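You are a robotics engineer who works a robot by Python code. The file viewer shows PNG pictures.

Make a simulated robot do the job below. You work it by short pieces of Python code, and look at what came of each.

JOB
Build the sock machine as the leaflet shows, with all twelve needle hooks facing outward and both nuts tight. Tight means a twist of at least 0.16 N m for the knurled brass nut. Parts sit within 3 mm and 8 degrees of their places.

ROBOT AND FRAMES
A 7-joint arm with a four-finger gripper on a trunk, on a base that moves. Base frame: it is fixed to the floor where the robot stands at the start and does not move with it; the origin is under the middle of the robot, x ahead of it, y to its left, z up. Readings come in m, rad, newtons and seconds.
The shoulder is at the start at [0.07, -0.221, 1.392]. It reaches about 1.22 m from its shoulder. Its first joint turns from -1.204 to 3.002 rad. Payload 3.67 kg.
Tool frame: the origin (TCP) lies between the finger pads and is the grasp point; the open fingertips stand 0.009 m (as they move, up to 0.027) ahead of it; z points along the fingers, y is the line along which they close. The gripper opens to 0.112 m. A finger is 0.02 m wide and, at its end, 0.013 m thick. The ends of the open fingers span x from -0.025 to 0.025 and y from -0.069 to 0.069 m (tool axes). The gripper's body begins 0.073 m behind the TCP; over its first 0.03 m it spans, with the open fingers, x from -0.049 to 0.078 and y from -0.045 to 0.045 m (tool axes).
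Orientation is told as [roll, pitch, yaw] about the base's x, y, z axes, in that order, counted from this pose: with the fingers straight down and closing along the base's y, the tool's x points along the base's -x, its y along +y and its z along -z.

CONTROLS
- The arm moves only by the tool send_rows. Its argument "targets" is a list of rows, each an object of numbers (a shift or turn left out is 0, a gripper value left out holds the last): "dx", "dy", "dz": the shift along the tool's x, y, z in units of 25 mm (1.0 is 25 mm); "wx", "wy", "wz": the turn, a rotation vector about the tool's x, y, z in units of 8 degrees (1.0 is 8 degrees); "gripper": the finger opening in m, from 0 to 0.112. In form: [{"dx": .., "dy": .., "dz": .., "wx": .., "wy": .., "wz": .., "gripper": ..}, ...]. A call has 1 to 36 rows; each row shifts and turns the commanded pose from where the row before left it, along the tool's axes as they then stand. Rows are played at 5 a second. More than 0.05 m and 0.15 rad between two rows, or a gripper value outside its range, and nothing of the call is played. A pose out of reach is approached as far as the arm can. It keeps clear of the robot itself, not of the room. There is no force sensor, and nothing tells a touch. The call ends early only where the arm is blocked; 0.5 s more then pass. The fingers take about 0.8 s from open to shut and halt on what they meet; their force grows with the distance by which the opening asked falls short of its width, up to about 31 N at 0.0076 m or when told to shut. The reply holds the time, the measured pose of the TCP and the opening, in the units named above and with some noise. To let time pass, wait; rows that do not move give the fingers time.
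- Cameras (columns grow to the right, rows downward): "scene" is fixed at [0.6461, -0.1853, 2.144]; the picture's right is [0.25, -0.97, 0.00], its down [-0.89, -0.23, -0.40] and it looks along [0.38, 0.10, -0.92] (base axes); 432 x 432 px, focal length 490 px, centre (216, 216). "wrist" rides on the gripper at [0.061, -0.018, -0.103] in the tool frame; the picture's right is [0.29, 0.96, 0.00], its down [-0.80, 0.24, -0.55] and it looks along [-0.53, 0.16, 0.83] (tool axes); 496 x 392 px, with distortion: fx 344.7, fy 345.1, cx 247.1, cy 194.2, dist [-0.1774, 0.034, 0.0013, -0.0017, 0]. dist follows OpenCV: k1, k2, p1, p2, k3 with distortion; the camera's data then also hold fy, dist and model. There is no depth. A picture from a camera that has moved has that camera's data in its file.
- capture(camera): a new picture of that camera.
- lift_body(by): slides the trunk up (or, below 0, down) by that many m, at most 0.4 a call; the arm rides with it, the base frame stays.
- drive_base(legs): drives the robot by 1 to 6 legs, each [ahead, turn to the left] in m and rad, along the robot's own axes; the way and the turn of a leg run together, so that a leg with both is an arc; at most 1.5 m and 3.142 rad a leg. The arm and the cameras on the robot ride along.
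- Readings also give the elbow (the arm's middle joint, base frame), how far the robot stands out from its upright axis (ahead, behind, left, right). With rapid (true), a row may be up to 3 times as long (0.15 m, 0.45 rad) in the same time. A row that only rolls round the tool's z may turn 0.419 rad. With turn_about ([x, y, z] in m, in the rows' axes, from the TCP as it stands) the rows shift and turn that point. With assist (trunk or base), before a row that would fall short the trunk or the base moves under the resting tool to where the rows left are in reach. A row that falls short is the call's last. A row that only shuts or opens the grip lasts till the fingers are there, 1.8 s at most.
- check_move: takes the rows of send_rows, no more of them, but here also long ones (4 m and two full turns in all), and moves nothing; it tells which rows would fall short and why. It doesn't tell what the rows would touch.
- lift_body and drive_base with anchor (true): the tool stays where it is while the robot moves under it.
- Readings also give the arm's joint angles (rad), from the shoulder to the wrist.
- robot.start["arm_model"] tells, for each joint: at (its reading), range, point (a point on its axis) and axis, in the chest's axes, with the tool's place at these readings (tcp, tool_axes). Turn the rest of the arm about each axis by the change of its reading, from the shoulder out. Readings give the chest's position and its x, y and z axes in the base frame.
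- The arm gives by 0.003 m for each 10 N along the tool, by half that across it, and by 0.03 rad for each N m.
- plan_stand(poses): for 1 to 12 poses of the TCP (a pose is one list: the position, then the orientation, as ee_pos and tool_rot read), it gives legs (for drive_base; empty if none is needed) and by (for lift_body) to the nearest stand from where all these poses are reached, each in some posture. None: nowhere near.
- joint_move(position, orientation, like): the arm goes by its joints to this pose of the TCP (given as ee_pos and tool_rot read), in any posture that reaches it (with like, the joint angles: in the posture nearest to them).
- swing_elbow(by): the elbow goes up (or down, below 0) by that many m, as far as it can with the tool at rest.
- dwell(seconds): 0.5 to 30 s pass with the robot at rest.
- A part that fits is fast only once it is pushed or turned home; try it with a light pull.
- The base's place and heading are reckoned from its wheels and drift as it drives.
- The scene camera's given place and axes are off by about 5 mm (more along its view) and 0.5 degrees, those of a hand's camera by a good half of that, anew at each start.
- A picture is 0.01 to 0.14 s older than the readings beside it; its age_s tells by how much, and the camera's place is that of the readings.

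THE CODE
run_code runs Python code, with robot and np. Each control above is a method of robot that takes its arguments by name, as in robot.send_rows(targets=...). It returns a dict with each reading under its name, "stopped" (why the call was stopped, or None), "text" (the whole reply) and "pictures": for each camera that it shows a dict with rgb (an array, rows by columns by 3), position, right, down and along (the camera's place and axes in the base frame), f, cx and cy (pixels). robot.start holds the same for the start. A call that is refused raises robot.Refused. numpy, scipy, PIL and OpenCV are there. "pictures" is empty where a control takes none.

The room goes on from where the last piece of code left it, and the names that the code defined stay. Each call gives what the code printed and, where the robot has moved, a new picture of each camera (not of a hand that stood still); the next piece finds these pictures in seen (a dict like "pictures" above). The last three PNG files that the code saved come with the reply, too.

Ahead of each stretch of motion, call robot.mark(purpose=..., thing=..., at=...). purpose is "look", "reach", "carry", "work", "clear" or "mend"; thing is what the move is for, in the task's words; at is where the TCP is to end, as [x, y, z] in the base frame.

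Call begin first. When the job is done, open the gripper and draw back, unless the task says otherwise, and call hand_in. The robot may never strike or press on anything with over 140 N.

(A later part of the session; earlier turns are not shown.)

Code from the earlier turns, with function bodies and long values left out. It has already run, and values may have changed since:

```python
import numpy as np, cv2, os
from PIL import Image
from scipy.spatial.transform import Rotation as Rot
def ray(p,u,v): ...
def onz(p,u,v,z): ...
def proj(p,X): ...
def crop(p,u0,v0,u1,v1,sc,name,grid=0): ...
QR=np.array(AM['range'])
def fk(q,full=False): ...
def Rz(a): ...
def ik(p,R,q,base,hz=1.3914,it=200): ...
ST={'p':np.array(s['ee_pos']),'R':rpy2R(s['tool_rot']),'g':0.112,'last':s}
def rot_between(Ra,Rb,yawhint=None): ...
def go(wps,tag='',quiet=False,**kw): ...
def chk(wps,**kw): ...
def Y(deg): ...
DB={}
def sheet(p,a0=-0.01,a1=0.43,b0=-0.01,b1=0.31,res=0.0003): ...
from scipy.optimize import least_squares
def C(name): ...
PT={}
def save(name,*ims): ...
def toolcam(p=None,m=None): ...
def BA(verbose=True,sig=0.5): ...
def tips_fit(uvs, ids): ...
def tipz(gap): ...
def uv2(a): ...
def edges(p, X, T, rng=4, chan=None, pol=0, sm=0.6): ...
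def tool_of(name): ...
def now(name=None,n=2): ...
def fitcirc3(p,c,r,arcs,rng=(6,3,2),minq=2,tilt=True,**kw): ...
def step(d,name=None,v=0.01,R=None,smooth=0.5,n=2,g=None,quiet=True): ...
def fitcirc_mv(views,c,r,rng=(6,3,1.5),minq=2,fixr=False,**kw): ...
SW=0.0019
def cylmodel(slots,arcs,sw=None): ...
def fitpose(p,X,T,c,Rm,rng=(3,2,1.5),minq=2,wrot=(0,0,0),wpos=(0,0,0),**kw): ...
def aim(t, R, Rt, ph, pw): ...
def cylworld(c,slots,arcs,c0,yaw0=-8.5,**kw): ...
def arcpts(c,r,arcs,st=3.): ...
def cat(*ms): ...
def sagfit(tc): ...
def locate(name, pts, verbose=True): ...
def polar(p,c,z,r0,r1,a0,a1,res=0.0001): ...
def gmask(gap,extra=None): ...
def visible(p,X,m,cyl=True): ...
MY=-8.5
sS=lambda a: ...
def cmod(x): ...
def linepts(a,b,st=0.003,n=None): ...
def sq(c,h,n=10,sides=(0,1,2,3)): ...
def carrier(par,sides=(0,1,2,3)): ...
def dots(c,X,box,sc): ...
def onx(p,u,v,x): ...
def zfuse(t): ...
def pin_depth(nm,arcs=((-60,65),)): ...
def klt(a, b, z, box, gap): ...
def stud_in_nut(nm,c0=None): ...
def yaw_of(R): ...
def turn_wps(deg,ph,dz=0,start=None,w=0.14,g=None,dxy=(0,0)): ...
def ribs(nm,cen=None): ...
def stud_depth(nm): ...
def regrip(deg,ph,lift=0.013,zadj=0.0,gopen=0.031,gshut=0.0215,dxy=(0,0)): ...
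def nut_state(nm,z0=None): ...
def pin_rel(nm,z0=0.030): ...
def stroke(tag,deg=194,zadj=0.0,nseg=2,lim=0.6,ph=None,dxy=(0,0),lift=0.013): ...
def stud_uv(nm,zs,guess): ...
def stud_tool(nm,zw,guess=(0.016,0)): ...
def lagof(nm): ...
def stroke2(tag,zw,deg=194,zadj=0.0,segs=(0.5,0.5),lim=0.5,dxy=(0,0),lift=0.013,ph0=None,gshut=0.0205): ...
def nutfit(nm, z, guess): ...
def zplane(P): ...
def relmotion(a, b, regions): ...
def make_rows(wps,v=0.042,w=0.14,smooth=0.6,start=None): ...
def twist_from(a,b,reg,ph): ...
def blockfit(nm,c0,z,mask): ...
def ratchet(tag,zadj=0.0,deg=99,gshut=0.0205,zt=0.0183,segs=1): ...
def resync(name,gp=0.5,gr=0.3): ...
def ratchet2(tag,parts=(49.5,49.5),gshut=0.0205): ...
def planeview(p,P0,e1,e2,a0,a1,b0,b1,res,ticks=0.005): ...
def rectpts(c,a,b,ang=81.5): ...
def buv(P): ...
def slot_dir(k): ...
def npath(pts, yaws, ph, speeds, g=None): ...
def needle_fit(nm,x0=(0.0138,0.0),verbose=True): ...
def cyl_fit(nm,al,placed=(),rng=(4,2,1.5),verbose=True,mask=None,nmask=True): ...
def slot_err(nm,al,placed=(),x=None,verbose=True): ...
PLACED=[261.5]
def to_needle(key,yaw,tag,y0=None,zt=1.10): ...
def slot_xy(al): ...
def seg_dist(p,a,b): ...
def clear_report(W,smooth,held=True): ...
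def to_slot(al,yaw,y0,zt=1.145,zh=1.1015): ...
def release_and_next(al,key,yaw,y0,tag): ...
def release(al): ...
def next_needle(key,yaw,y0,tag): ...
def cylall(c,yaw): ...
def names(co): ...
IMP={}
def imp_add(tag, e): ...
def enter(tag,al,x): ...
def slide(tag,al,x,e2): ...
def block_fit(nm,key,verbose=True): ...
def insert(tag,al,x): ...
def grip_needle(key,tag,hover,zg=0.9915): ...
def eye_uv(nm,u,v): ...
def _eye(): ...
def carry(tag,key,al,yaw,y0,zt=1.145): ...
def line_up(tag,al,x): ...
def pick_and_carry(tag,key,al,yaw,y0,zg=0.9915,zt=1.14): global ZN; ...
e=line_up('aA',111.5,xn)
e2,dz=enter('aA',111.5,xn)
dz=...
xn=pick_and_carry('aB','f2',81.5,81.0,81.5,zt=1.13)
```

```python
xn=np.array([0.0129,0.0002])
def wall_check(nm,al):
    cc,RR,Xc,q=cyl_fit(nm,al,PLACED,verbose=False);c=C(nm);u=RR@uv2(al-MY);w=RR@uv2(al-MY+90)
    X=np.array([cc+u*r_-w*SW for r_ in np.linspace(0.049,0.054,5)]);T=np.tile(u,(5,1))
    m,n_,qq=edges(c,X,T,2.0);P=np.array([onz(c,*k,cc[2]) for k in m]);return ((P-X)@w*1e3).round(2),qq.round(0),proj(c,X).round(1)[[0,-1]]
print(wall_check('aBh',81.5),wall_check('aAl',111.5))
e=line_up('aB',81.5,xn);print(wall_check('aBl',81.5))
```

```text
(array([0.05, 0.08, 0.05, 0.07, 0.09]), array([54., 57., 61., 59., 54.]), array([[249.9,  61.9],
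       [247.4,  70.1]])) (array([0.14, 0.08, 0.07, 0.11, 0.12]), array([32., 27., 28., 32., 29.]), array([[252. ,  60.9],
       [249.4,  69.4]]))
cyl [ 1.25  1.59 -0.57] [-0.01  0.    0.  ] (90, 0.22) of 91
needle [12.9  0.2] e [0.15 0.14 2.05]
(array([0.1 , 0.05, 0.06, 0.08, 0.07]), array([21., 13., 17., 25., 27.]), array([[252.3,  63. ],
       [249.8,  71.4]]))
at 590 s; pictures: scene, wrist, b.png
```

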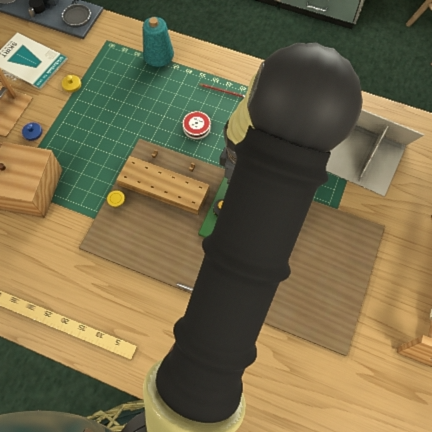

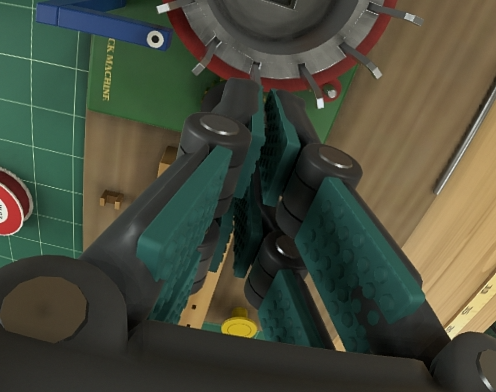

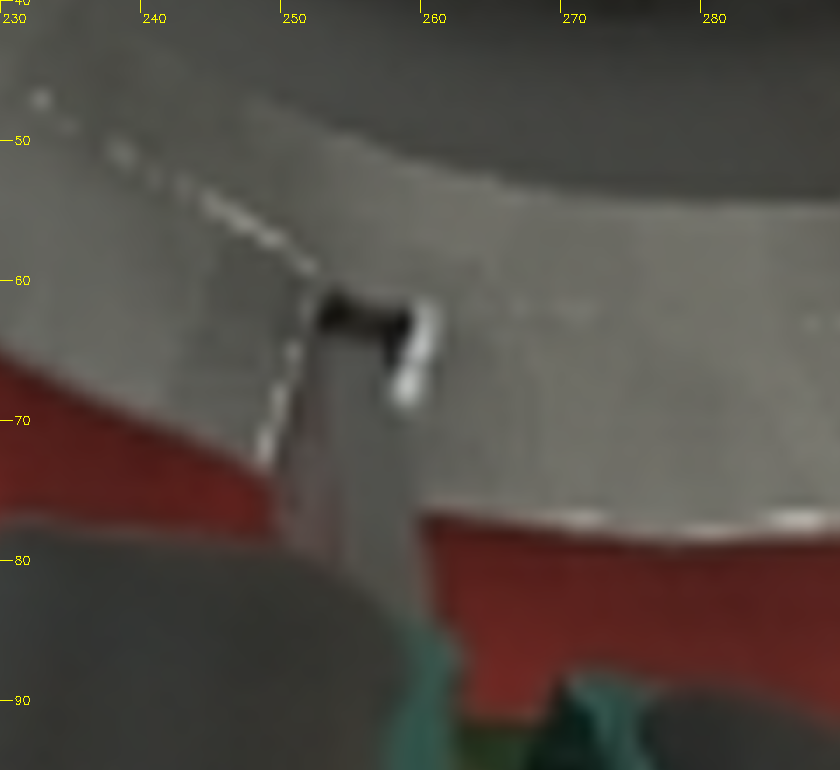

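```python
IMP['aB']=[IMP['aB'][1],IMP['aB'][1]]
e2,dz=enter('aB',81.5,xn)
if e2[2]<-0.0026 and dz<0.002:
    e3,dz=slide('aB',81.5,xn,e2)
    save('/tmp/b.png',*[crop(DB['aB'+k],230,40,290,150,5,None,grid=10) for k in 'lik'])
```

```text
cyl [ 1.02  0.15 -1.39] [-0.01 -0.    0.  ] (88, 0.18) of 91
needle [12.9  0.2] e [-0.4  -0.27 -3.71]
z err change 0.18
cyl [ 0.94  0.7  -1.96] [-0.01 -0.    0.  ] (77, 0.2) of 78
needle [12.9  0.2] e [  0.39   0.11 -45.52]
z err change 0.37 z 1.0461
at 592 s; pictures: scene, wrist, b.png
```

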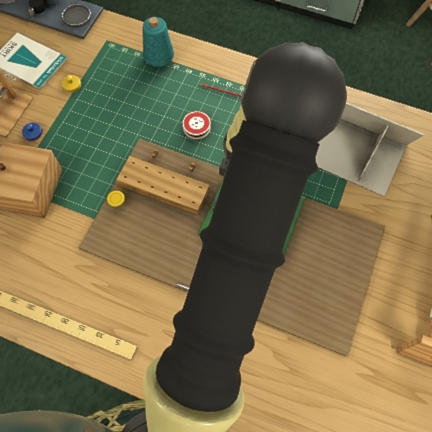

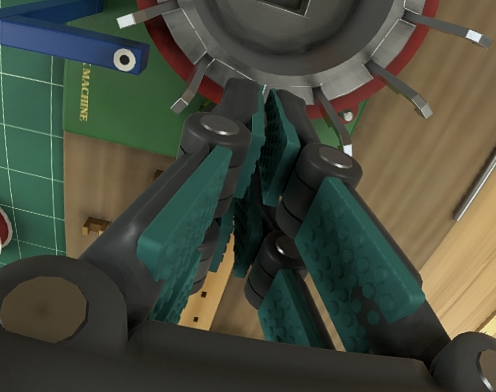

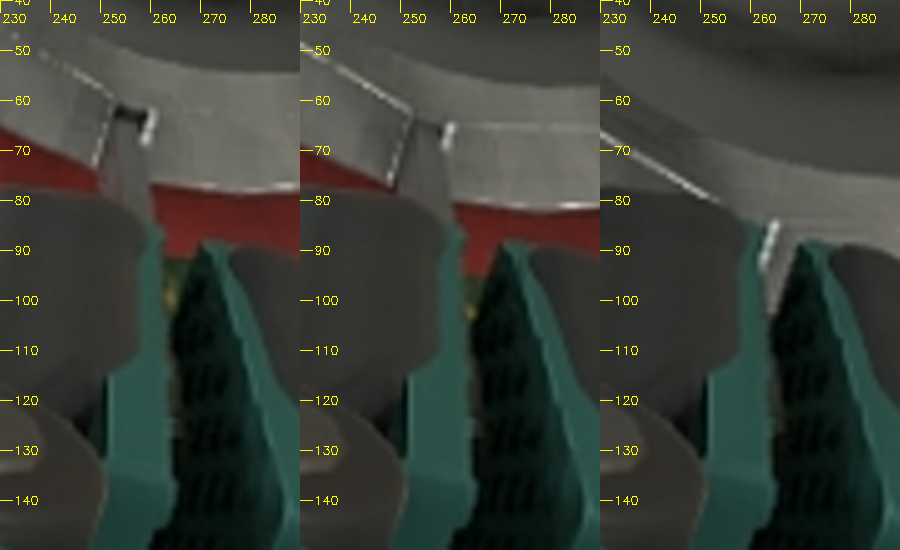

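```python
release(81.5);now('aBu',4)
save('/tmp/a.png',crop(DB['aBu'],0,0,496,200,2,None))
print(ST['last']['text'])
save('/tmp/b.png',crop(DB['L1'],0,0,496,392,1.5,None),crop(DB['L2'],0,0,496,392,1.5,None))
import os;print([f for f in os.listdir('/tmp') if f.endswith('png')],[f for f in os.listdir('.') if f.endswith('png')])
```

```text
time_s: 594.3
ee_pos: [1.1842, -0.1112, 1.0823]
tool_rot: [0.004, -0.001, 1.412]
finger_gap: 0.0115
joint angles: [2.464, 0.482, -0.248, 1.969, -0.487, -0.433, -0.963]
elbow: [0.9715, -0.1957, 1.7271]
joints allow a turn about the tool's z of: [5.411, -2.618]
trunk travel left (down, up): [-0.84, 0.0]
robot x, y, heading: [0.409, 0.0307, 0.503]
stands out: [0.669, 0.28, 0.3, 0.582]
chest position: [0.4092, 0.0296, 1.3926]
chest axes: [[0.8761, 0.4822, -0.0003], [-0.4822, 0.8761, 0.0007], [0.0006, -0.0004, 1.0]]
['a.png', 'b.png'] ['a.png', 'c.png', 'scene0.png', 'scene1.png', 'b.png']
at 594 s; pictures: scene, wrist, a.png, b.png
```

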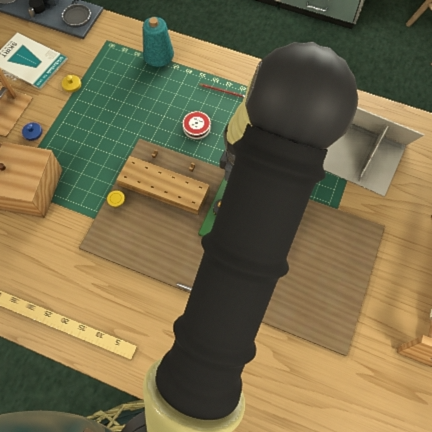

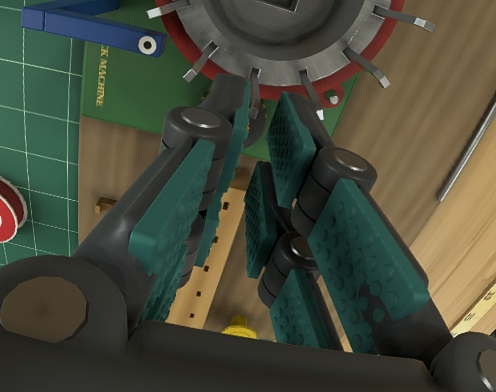

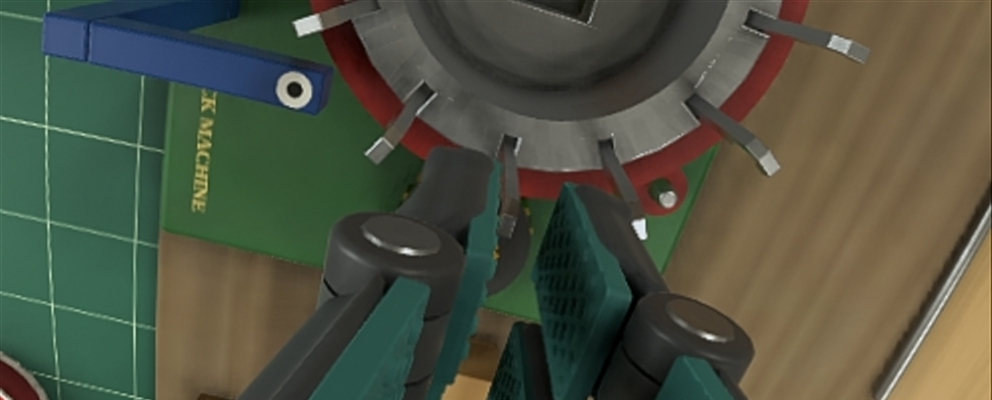

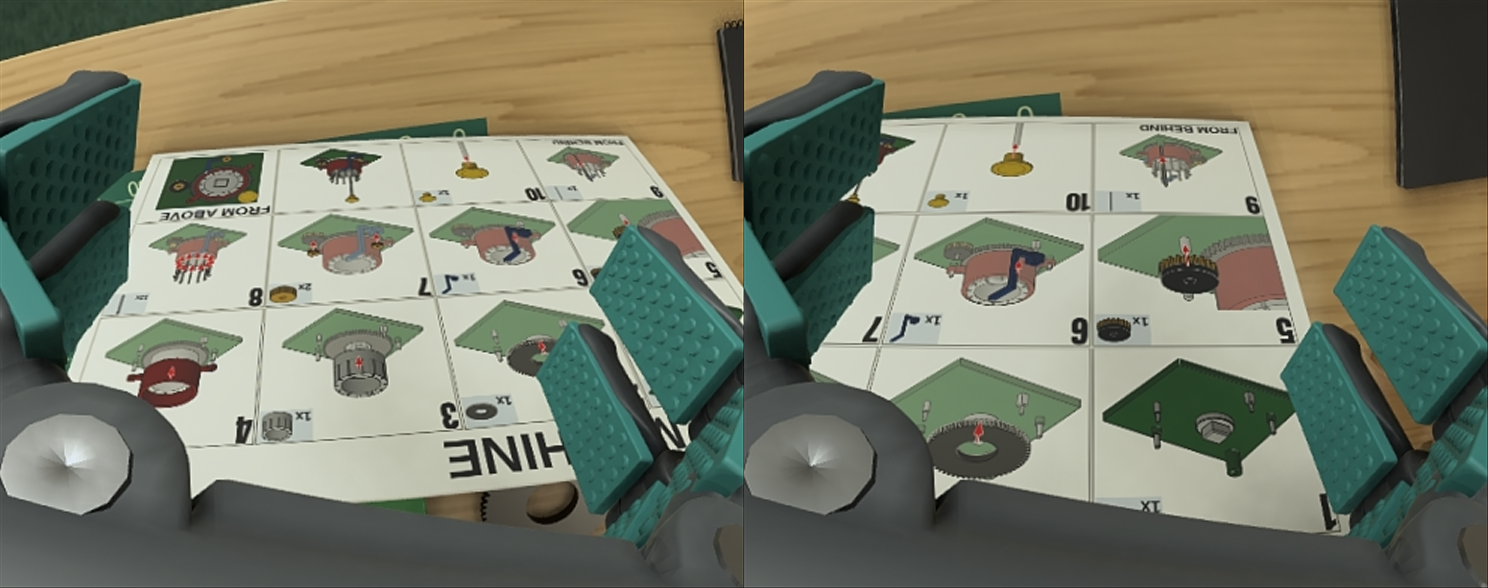

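```python
s1=sheet(DB['L1'],-0.01,0.43,-0.01,0.11,0.0004);s2=sheet(DB['L2'],-0.01,0.43,-0.01,0.11,0.0004)
Image.fromarray(np.vstack([s1,s2])).save('/tmp/a.png')
# where do the rod's ends show in the stored pictures?
def seen_at(P,names,margin=12):
    out=[]
    for nm in names:
        if 'gap' not in DB[nm]: continue
        c=C(nm);X=np.array([P]);ok=visible(c,X,gmask(DB[nm]['gap']),False)
        if ok[0]:
            uv=proj(c,X)[0]
            if margin<uv[0]<496-margin and margin<uv[1]<392-margin: out.append((round(float(np.linalg.norm(P-c['position'])),3),nm,uv.round(0)))
    return sorted(out,key=lambda a:a[0])
names_=[k for k in DB if k not in ('S','tmp')]
A_=seen_at(PT['rodA'],names_);B_=seen_at(PT['rodB'],names_)
print(A_[:12]);print(B_[:12])
ims=[crop(DB[nm],uv[0]-25,uv[1]-25,uv[0]+25,uv[1]+25,5,None) for d_,nm,uv in A_[:4]]
ims2=[crop(DB[nm],uv[0]-25,uv[1]-25,uv[0]+25,uv[1]+25,5,None) for d_,nm,uv in B_[:4]]
Image.fromarray(np.vstack([np.hstack(ims),np.hstack(ims2)])).save('/tmp/b.png')
```

```text
[(0.204, 'n1', array([ 13., 149.])), (0.237, 'c3', array([481., 139.])), (0.239, 'c2', array([479., 138.])), (0.264, 'c1', array([456., 118.])), (0.38, 'aBk', array([457., 220.])), (0.406, 'aBu', array([440., 199.])), (0.409, 'aBi', array([439., 196.])), (0.414, 'aBl', array([437., 192.])), (0.418, 'aBh', array([433., 190.])), (0.421, 'a2u', array([482., 184.])), (0.427, 'a2i', array([479., 180.])), (0.429, 'a2l', array([478., 177.]))]
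[(0.369, 's1', array([483.,  95.])), (0.393, 'aAl', array([484., 122.])), (0.4, 'aAh', array([481., 122.])), (0.527, 'v0', array([396.,  73.]))]
at 594 s; pictures: a.png, b.png
```

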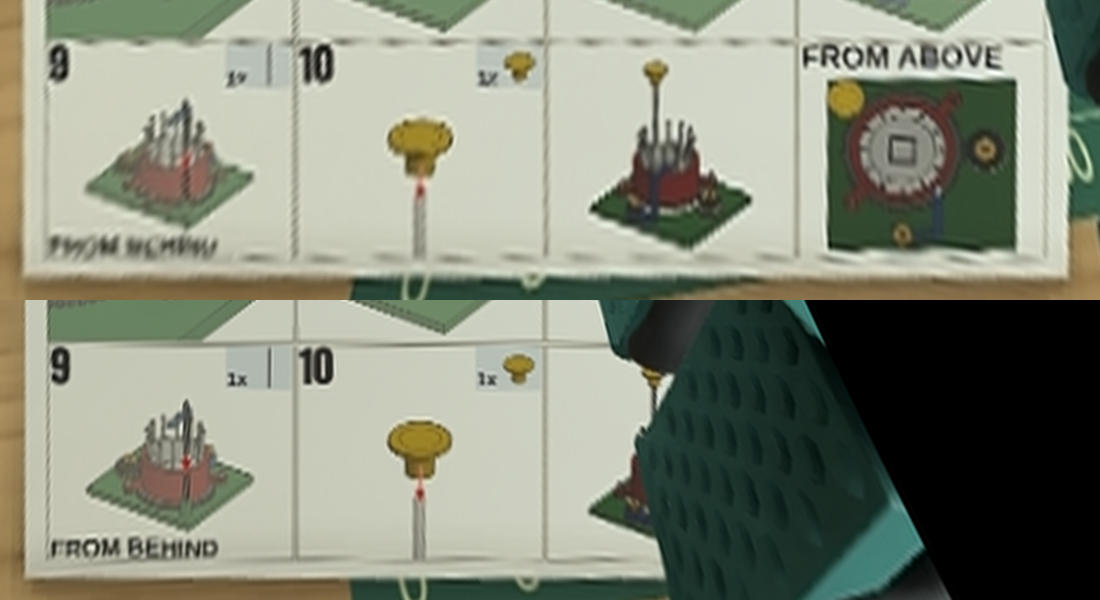

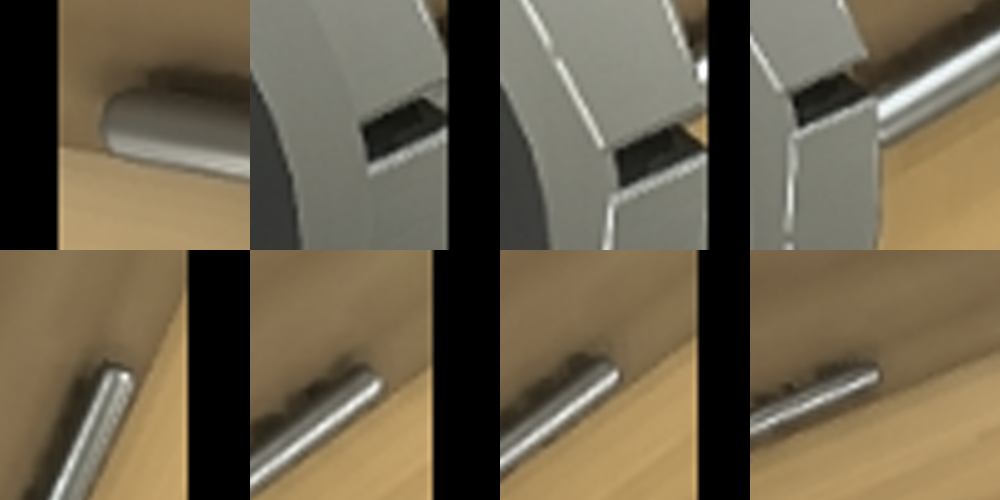

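```python
print(QR.round(2).tolist())
BASE=(0.409,0.0307,0.503)
def Rh(psi,pitch=0):
    # fingers level toward heading psi, tool x up
    z=uv2(psi);x=np.array([0,0,1.]);R=np.c_[x,np.cross(z,x),z]
    return R
def joints_w(q):
    p,R,P,A=fk(np.array(q),True);return P@Rz(BASE[2]).T+[BASE[0],BASE[1],1.3926]
q_now=np.array(ST['last']['joint angles']);print(joints_w(q_now).round(3))
def follow(poses,q):
    Q=[];E=[]
    for p,R in poses:
        q,err,el=ik(p,R,q,BASE,1.3926);Q.append(q);E.append(err)
    return np.array(Q),np.array(E)
def interp(a,b,n):
    rv=rot_between(a[1],b[1]);return [(a[0]+(b[0]-a[0])*k/n,Rot.from_rotvec(rv*k/n).as_matrix()@a[1]) for k in range(1,n+1)]
pick=(np.array([0.949,-0.09,0.915]),Y(82.4))
Qp,E=follow(interp((ST['p'],ST['R']),pick,15),q_now);print('pick',Qp[-1].round(2),E.max())
for psi in (-90,-70,-50,-30,-10,10,40):
    Rf=Rh(psi);pf=np.array([1.1,-0.237,1.0])-0.02*uv2(psi)
    up=(pick[0]+[0,0,0.12],pick[1])
    Q,E=follow(interp(pick,up,4)+interp(up,(pf+[0,0,0.06],Rf),25)+interp((pf+[0,0,0.06],Rf),(pf,Rf),3),Qp[-1])
    print(psi,Q[-1].round(2),round(E.max(),4),'elbow',joints_w(Q[-1])[3].round(2),'wrist',joints_w(Q[-1])[5].round(2),'maxstep',np.abs(np.diff(Q,axis=0)).max().round(2))
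```

```text
[[-1.15, 2.97], [-0.4, 2.57], [-2.57, 2.57], [0.03, 2.51], [-2.86, 2.86], [-2.01, 2.01], [-3.0, 3.0]]
[[ 0.535 -0.054  1.393]
 [ 0.577 -0.129  1.393]
 [ 0.687 -0.151  1.501]
 [ 0.971 -0.196  1.726]
 [ 1.063 -0.171  1.6  ]
 [ 1.185 -0.111  1.303]
 [ 1.185 -0.111  1.248]]
pick [ 2.07  0.21 -0.26  2.35 -0.42  0.32 -0.84] 8.977964446096897e-07
-90 [ 1.59 -0.37 -0.66  1.83 -0.67 -0.96 -0.38] 0.0 elbow [0.93 0.26 1.37] wrist [1.1 0.  1. ] maxstep 0.08
-70 [ 1.63 -0.37 -0.54  2.   -1.22 -0.92  0.1 ] 0.0042 elbow [0.93 0.26 1.39] wrist [ 1.02 -0.01  1.  ] maxstep 0.35
-50 [ 1.58 -0.37 -0.53  2.14  1.43  1.03 -2.59] 0.0071 elbow [0.92 0.26 1.37] wrist [ 0.94 -0.05  1.  ] maxstep 0.53
-30 [ 1.46 -0.37 -0.61  2.24  1.08  1.27 -2.24] 0.0 elbow [0.92 0.25 1.31] wrist [ 0.89 -0.12  1.  ] maxstep 0.24
-10 [ 1.29 -0.33 -0.74  2.27  0.87  1.59 -2.  ] 0.0193 elbow [0.92 0.23 1.23] wrist [ 0.86 -0.2   1.  ] maxstep 0.18
10 [ 1.15 -0.22 -0.86  2.23  0.73  1.95 -1.88] 0.0519 elbow [0.94 0.17 1.16] wrist [ 0.86 -0.28  1.  ] maxstep 0.13
40 [ 0.52 -0.22 -1.47  2.05  1.15  1.97 -1.37] 0.0712 elbow [0.76 0.06 0.94] wrist [ 0.91 -0.39  1.  ] maxstep 0.2
at 594 s; pictures: none, as the robot has not moved
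```

```python
def rows_of(poses,start=None):
    p,R=start or (ST['p'],ST['R']);rr=[]
    for pn,Rn in poses:
        d=R.T@(pn-p)/0.025;rv=Rot.from_matrix(R.T@Rn).as_rotvec()/np.radians(8)
        rr.append(dict(dx=float(d[0]),dy=float(d[1]),dz=float(d[2]),wx=float(rv[0]),wy=float(rv[1]),wz=float(rv[2])));p,R=pn,Rn
    return rr
ua=(PT['rodB']-PT['rodA']);ua[2]=0;ua/=np.linalg.norm(ua)
pk=PT['rodA']+0.085*ua;pk[2]=0.915;pick=(pk,Y(82.4));print(pk)
for psi in (-60,-50,-40,-30,-20,-10):
    Rf=Rh(psi);pf=np.array([1.1,-0.2374,0.992])-0.022*uv2(psi)
    up=(pick[0]+[0,0,0.05],pick[1]);hov=(pf+[0,0,0.07],Rf)
    poses=interp((ST['p'],ST['R']),(pk+[0,0,0.1],pick[1]),3)+[pick,up]+interp(up,hov,16)+interp(hov,(pf,Rf),3)
    r=robot.check_move(targets=rows_of(poses));print(psi,r['text'])
```

```text
[ 0.9498 -0.0855  0.915 ]
-60 every row is in reach
-50 every row is in reach
-40 every row is in reach
-30 every row is in reach
-20 every row is in reach
-10 every row is in reach
at 594 s; pictures: scene, wrist
```

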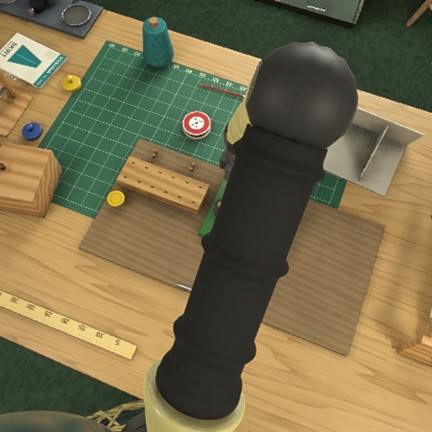

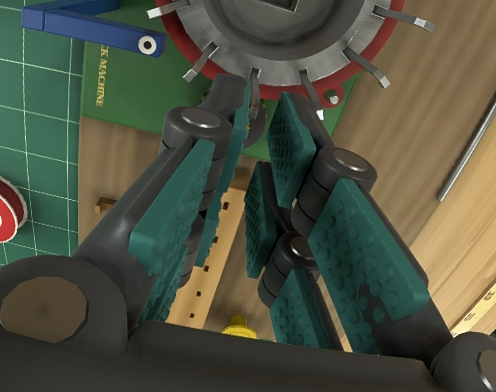

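```python
print([(g,round(tipz(g),4)) for g in (0.003,0.008,0.012,0.02,0.03,0.04)])
def rod_sil(c,A,B,rad,n=40,s0=0.01,s1=None):
    L=np.linalg.norm(B-A);u=(B-A)/L;s=np.linspace(s0,s1 or L-0.01,n);P=A+s[:,None]*u
    d=P-c['position'];w=np.cross(u,d);w/=np.linalg.norm(w,axis=1)[:,None]
    return np.r_[P+rad*w,P-rad*w],np.tile(u,(2*n,1))
ims=[]
for nm in ('n1','aAh','a2h','a0h'):
    c=C(nm);X,T=rod_sil(c,PT['rodA'],PT['rodB'],0.004,s0=0,s1=0.2175)
    ims.append(dots(c,X,(0,0,496,392),1.0) if nm=='n1' else dots(c,X,(330,60,496,260),2.5))
save('/tmp/a.png',*ims[1:]);save('/tmp/b.png',dots(C('n1'),rod_sil(C('n1'),PT['rodA'],PT['rodB'],0.004,s0=0,s1=0.2175)[0],(0,90,200,230),5))
```

```text
[(0.003, np.float64(0.0255)), (0.008, np.float64(0.026)), (0.012, np.float64(0.0263)), (0.02, np.float64(0.0268)), (0.03, np.float64(0.027)), (0.04, np.float64(0.0268))]
at 594 s; pictures: a.png, b.png
```

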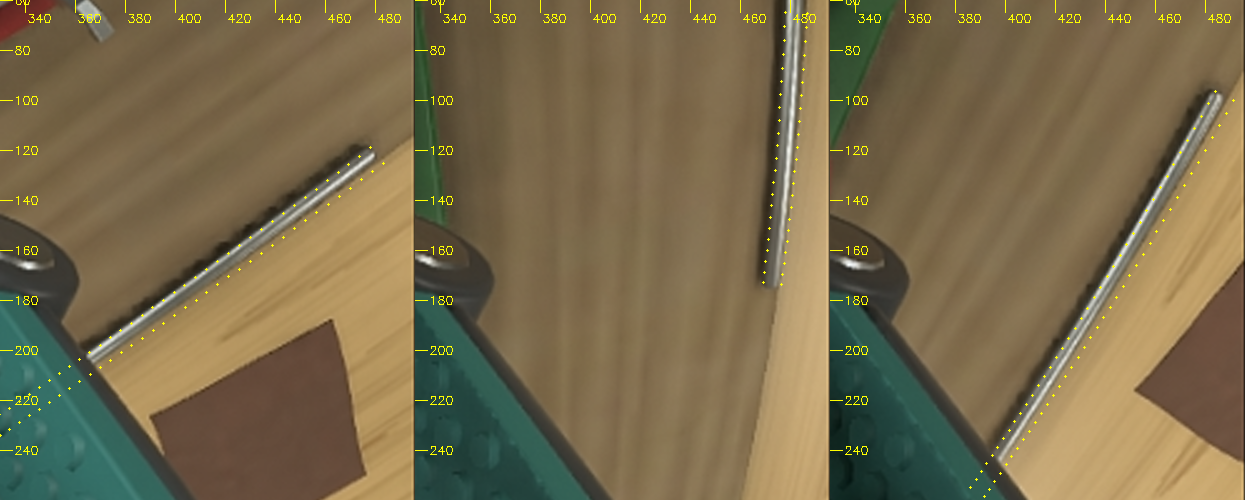

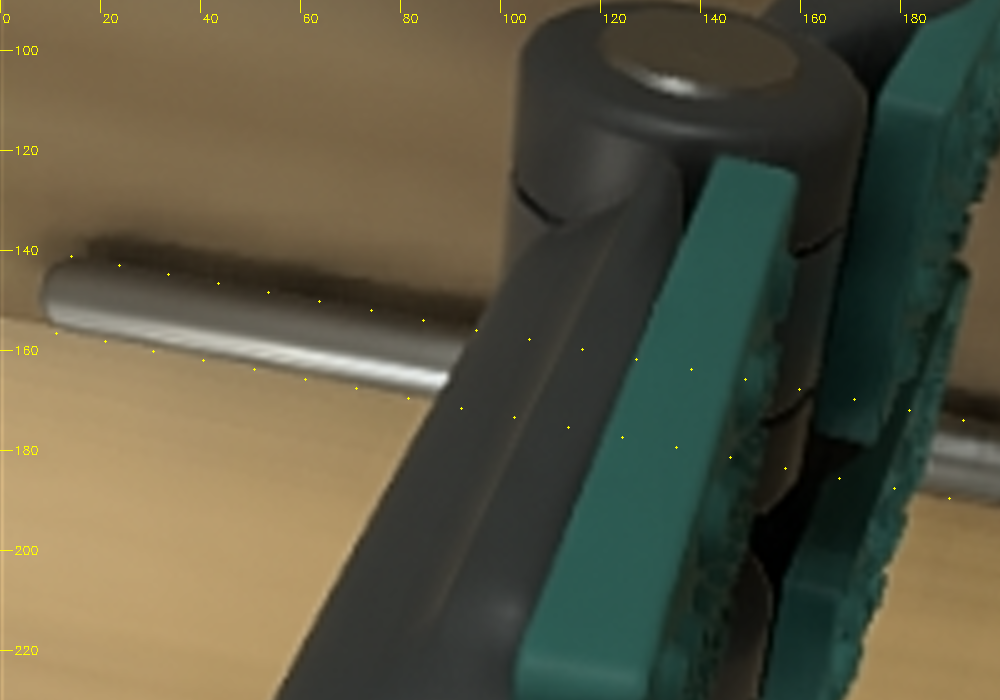

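```python
pk=PT['rodA']+0.085*ua+[0.0005,0,0];pk[2]=0.914
robot.mark(purpose='reach',thing='mast',at=[float(v) for v in pk])
W=[dict(p=[1.16,-0.108,1.095],R=Y(81.5),v=0.025,g=0.016),dict(p=[1.06,-0.097,1.085],R=Y(82),v=0.04,g=0.03),dict(p=[pk[0]+0.008,pk[1],0.995],R=Y(82.4),v=0.04),dict(p=[pk[0],pk[1],0.944],v=0.02)]
print(chk(W)['text'])
r=go(W,smooth=0.6);t,R=now('q1',5);resync('q1')
c=C('q1');X,T=rod_sil(c,PT['rodA'],PT['rodB'],0.0035,s0=0,s1=0.2175)
save('/tmp/a.png',dots(c,X,(120,0,380,330),3))
```

```text
13 rows: every row is in reach
every row is in reach
 t=597.1 pos [ 0.95   -0.0854  0.9444] rpy° [ 0.11  0.11 82.56] gap 0.0299 err mm [-0.3  0.1  0.4] rot° [-0.1   0.13  0.17] q [ 2.14  0.2  -0.27  2.38 -0.44  0.27 -0.82]
at 597 s; pictures: scene, wrist, a.png
```

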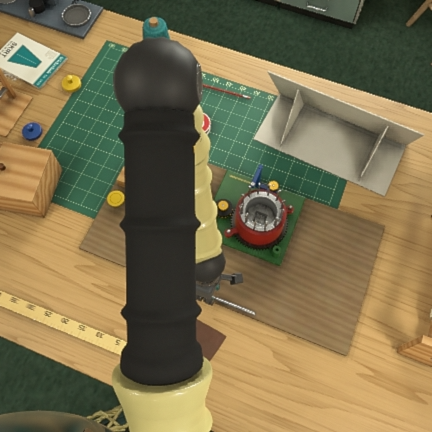

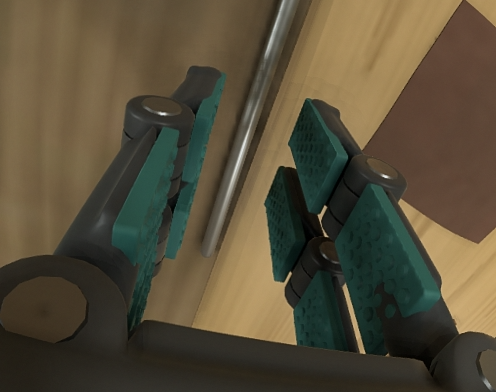

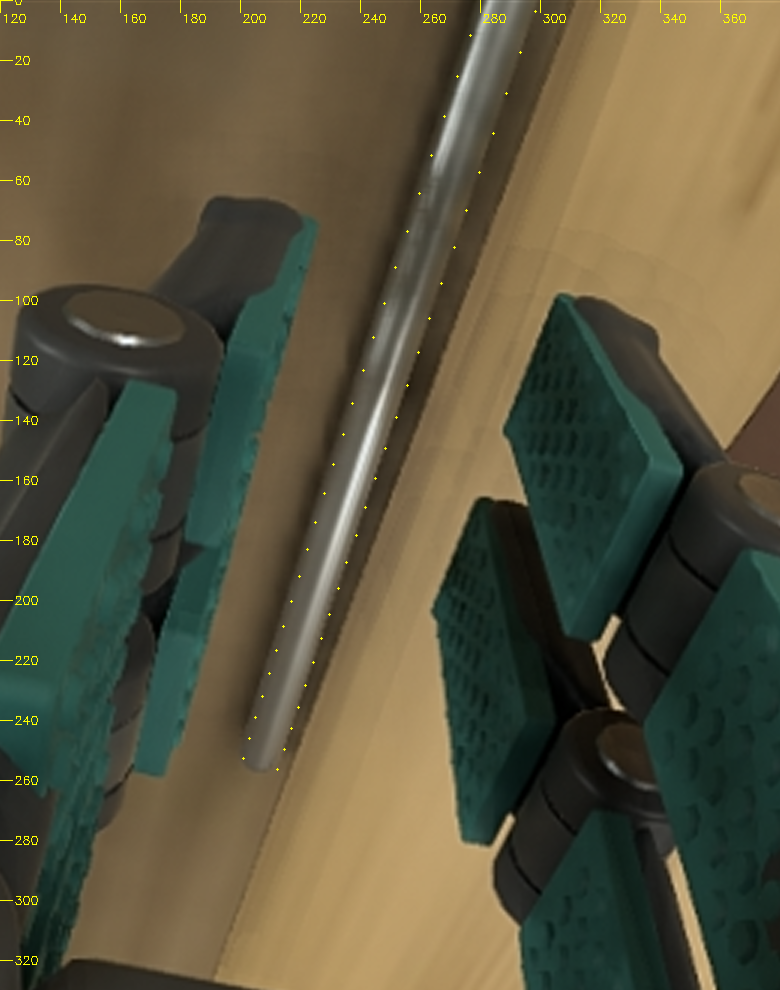

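```python
def rod_fit(nm,z,y0=(0,0),rad=0.0034,xr=(-0.08,0.05),fitr=True,gap=None,rng=(3,1.5)):
    # rod along the tool's x at depth z: offset y at x=0, slope dy/dx, radius
    tc=toolcam(DB[nm]);m=gmask(DB[nm]['gap']) if gap is None else gap
    def mod(p):
        A=np.array([xr[0],p[0]+p[1]*xr[0],z]);B=np.array([xr[1],p[0]+p[1]*xr[1],z]);return rod_sil(tc,A,B,p[2],n=50,s0=0,s1=np.linalg.norm(B-A))
    p=np.array([y0[0],y0[1],rad]);ok0=visible(tc,mod(p)[0],m,False)
    for g in rng:
        X,T=mod(p);mm,n_,q=edges(tc,X,T,g);ok=ok0&(q>2)
        rr=least_squares(lambda p:np.r_[((proj(tc,mod(p)[0])-mm)*n_).sum(1)[ok],(p[2]-rad)*(300 if fitr else 1e5)],p,x_scale=[1e-3,1e-2,1e-3],loss='cauchy',f_scale=0.5);p=rr.x
    return p,mod(p)[0],int(ok.sum()),float(np.median(np.abs(rr.fun[:-1])))
t,R=tool_of('q1');zr=zfuse(t)-0.8915
p_,X,n,res=rod_fit('q1',zr);print(zr,p_*[1e3,57.3,1e3],n,res)
tc=toolcam(DB['q1'])
o,d=ray(tc,206.3,256.5);print('end',(o+d*(zr-o[2])/d[2])*1e3)
for uv in ((311,0),(262,122),(193,322)):
    o,d=ray(tc,*uv);print('board edge',((o+d*(zr+0.0035-o[2])/d[2])*1e3).round(1))
save('/tmp/a.png',dots(tc,X,(170,0,330,270),4))
```

```text
0.052580163341409136 [-0.0698 -0.4582  2.9426] 47 0.20468287424452244
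end [-88.3063   1.193   52.5802]
board edge [57.4 10.1 56.1]
board edge [ 0.1  7.4 56.1]
board edge [-160.     6.7   56.1]
at 597 s; pictures: a.png
```

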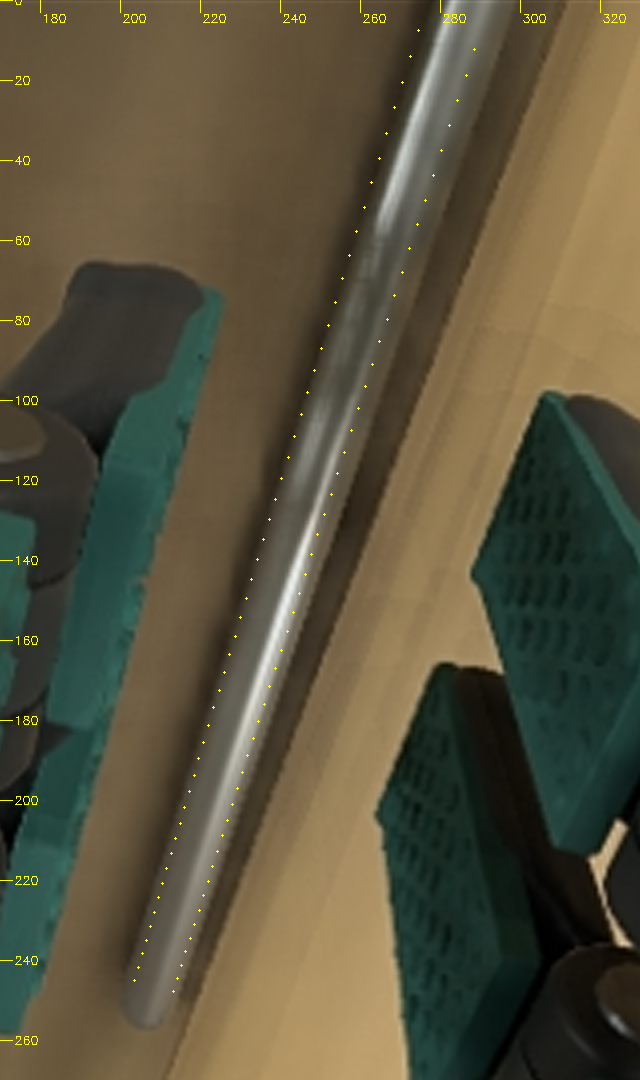

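```python
o,d=ray(tc,288.3,2);print((o+d*(zr-o[2])/d[2])*1e3)
t,R=tool_of('q1');dz_=0.9146-(zfuse(t)+ST['p'][2])/2;p0=ST['p'].copy();lat=ST['R']@[0,0.0007,0]
go([dict(p=p0+lat+[0,0,dz_+0.008],v=0.012,g=0.018),dict(p=p0+lat+[0,0,dz_],v=0.006)],smooth=0.5)
t,R=now('q2',5);print(t,zfuse(t),ST['p'])
tc=toolcam(DB['q2']);zr=zfuse(t)-0.8915
X,T=rod_sil(tc,np.array([-0.0855,0,zr]),np.array([0.06,0,zr]),0.0035,s0=0,s1=0.145)
save('/tmp/a.png',dots(tc,X,(150,0,350,330),3.3),crop(DB['q2'],150,0,350,330,3.3,None))
```

```text
[53.7471  1.1318 52.5802]
 t=598.9 pos [ 0.9494 -0.086   0.9154] rpy° [ 0.    0.   82.56] gap 0.0184 err mm [-0.3 -0.6  0.8] rot° [ 0.03 -0.04  0.13] q [ 2.07  0.2  -0.26  2.35 -0.43  0.32 -0.82]  
[ 0.9496 -0.0851  0.9156] 0.9154819975953328 [ 0.9497 -0.0854  0.9146]
at 599 s; pictures: scene, wrist, a.png
```

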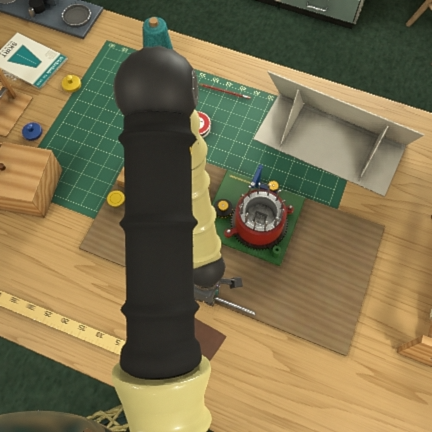

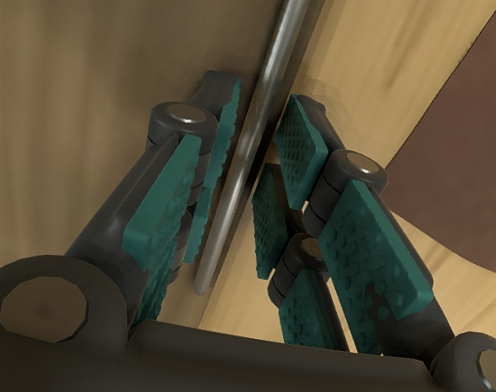

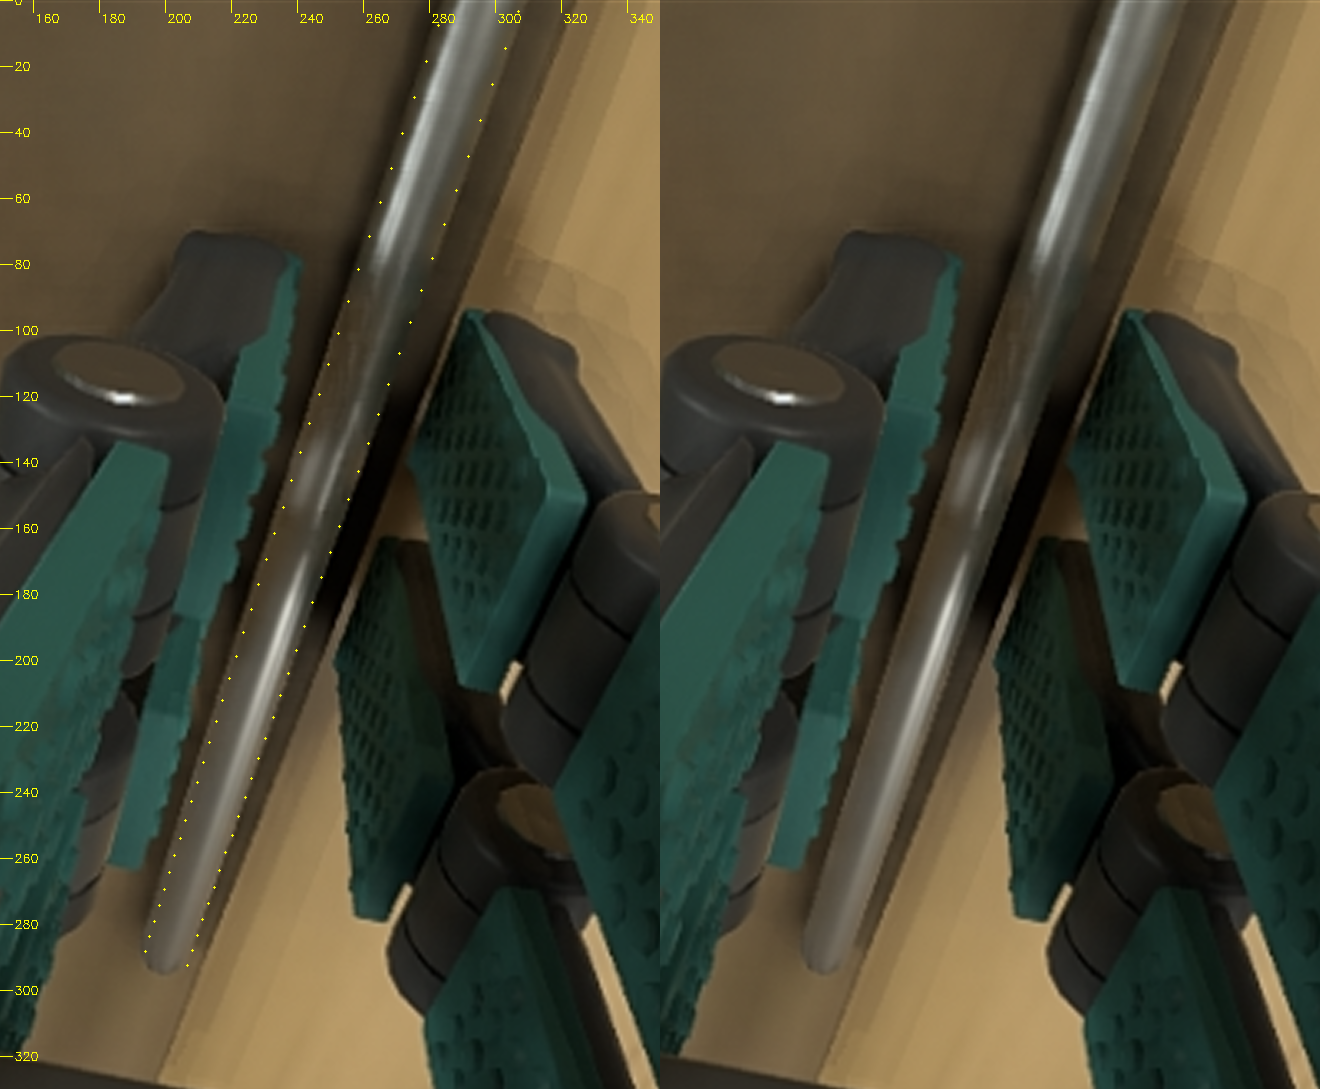

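```python
p0=ST['p'].copy()
go([dict(g=0.010,n=1),dict(p=p0+[0,0,-0.0006],g=0.0,n=2),dict(n=1)],smooth=0)
t,R=now('q3',5);print(t,zfuse(t),ST['p'])
tc=toolcam(DB['q3']);zr=zfuse(t)-0.8915;print(zr)
X,T=rod_sil(tc,np.array([-0.0855,0,zr]),np.array([0.06,0,zr]),0.0035,s0=0,s1=0.145)
save('/tmp/a.png',dots(tc,X,(150,0,350,330),3.3),crop(DB['q3'],150,0,350,330,3.3,None))
```

```text
t=605.1 pos [ 0.9488 -0.0864  0.9151] rpy° [-0.17 -0.11 82.56] gap 0.0081 err mm [-0.9 -1.   1.1] rot° [ 0.12 -0.23  0.13] q [ 2.07  0.2  -0.26  2.35 -0.43  0.32 -0.82]  
[ 0.9497 -0.0848  0.9149] 0.9150141728663451 [ 0.9497 -0.0854  0.914 ]
0.023514172866345162
at 605 s; pictures: scene, wrist, a.png
```

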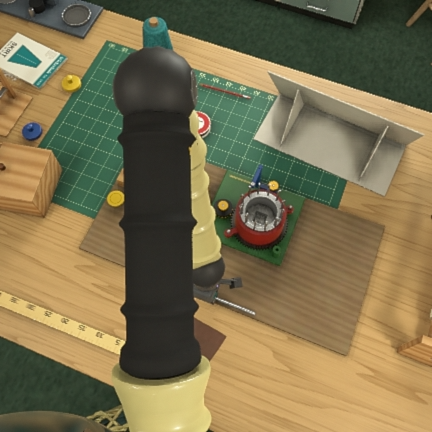

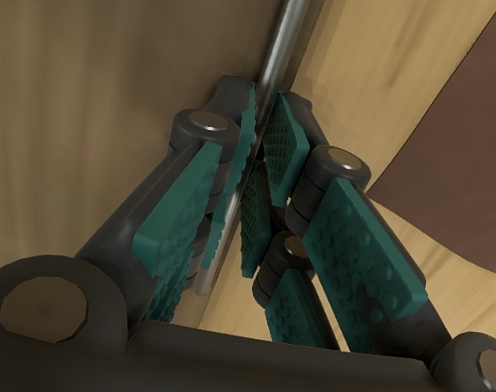

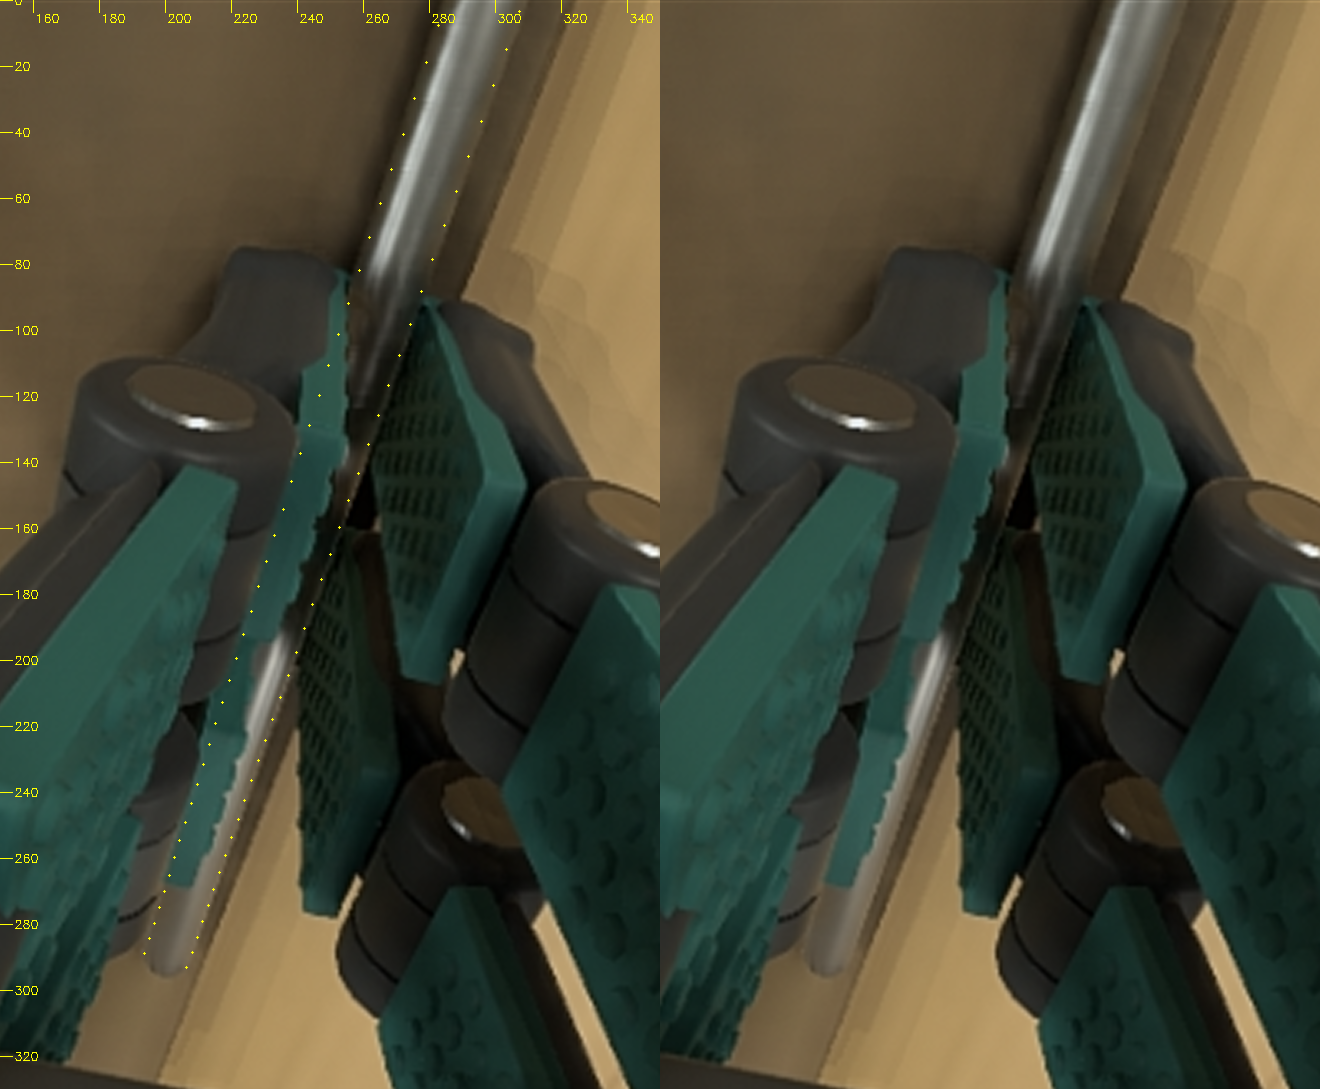

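```python
SOCK=PT['sock'].copy();PSI=-20.
RODZ=0.023;RODX=-0.0855
goalM=SOCK-RODZ*uv2(PSI);goalM[2]=0.995
robot.mark(purpose='carry',thing='mast',at=[float(v) for v in goalM])
t,R=step([0,0,0.03],'q4',v=0.012,n=5);print(ST['last']['finger_gap'])
save('/tmp/a.png',crop(DB['q3'],150,0,350,330,3.3,None),crop(DB['q4'],150,0,350,330,3.3,None))
```

```text
0.0081
at 607 s; pictures: scene, wrist, a.png
```

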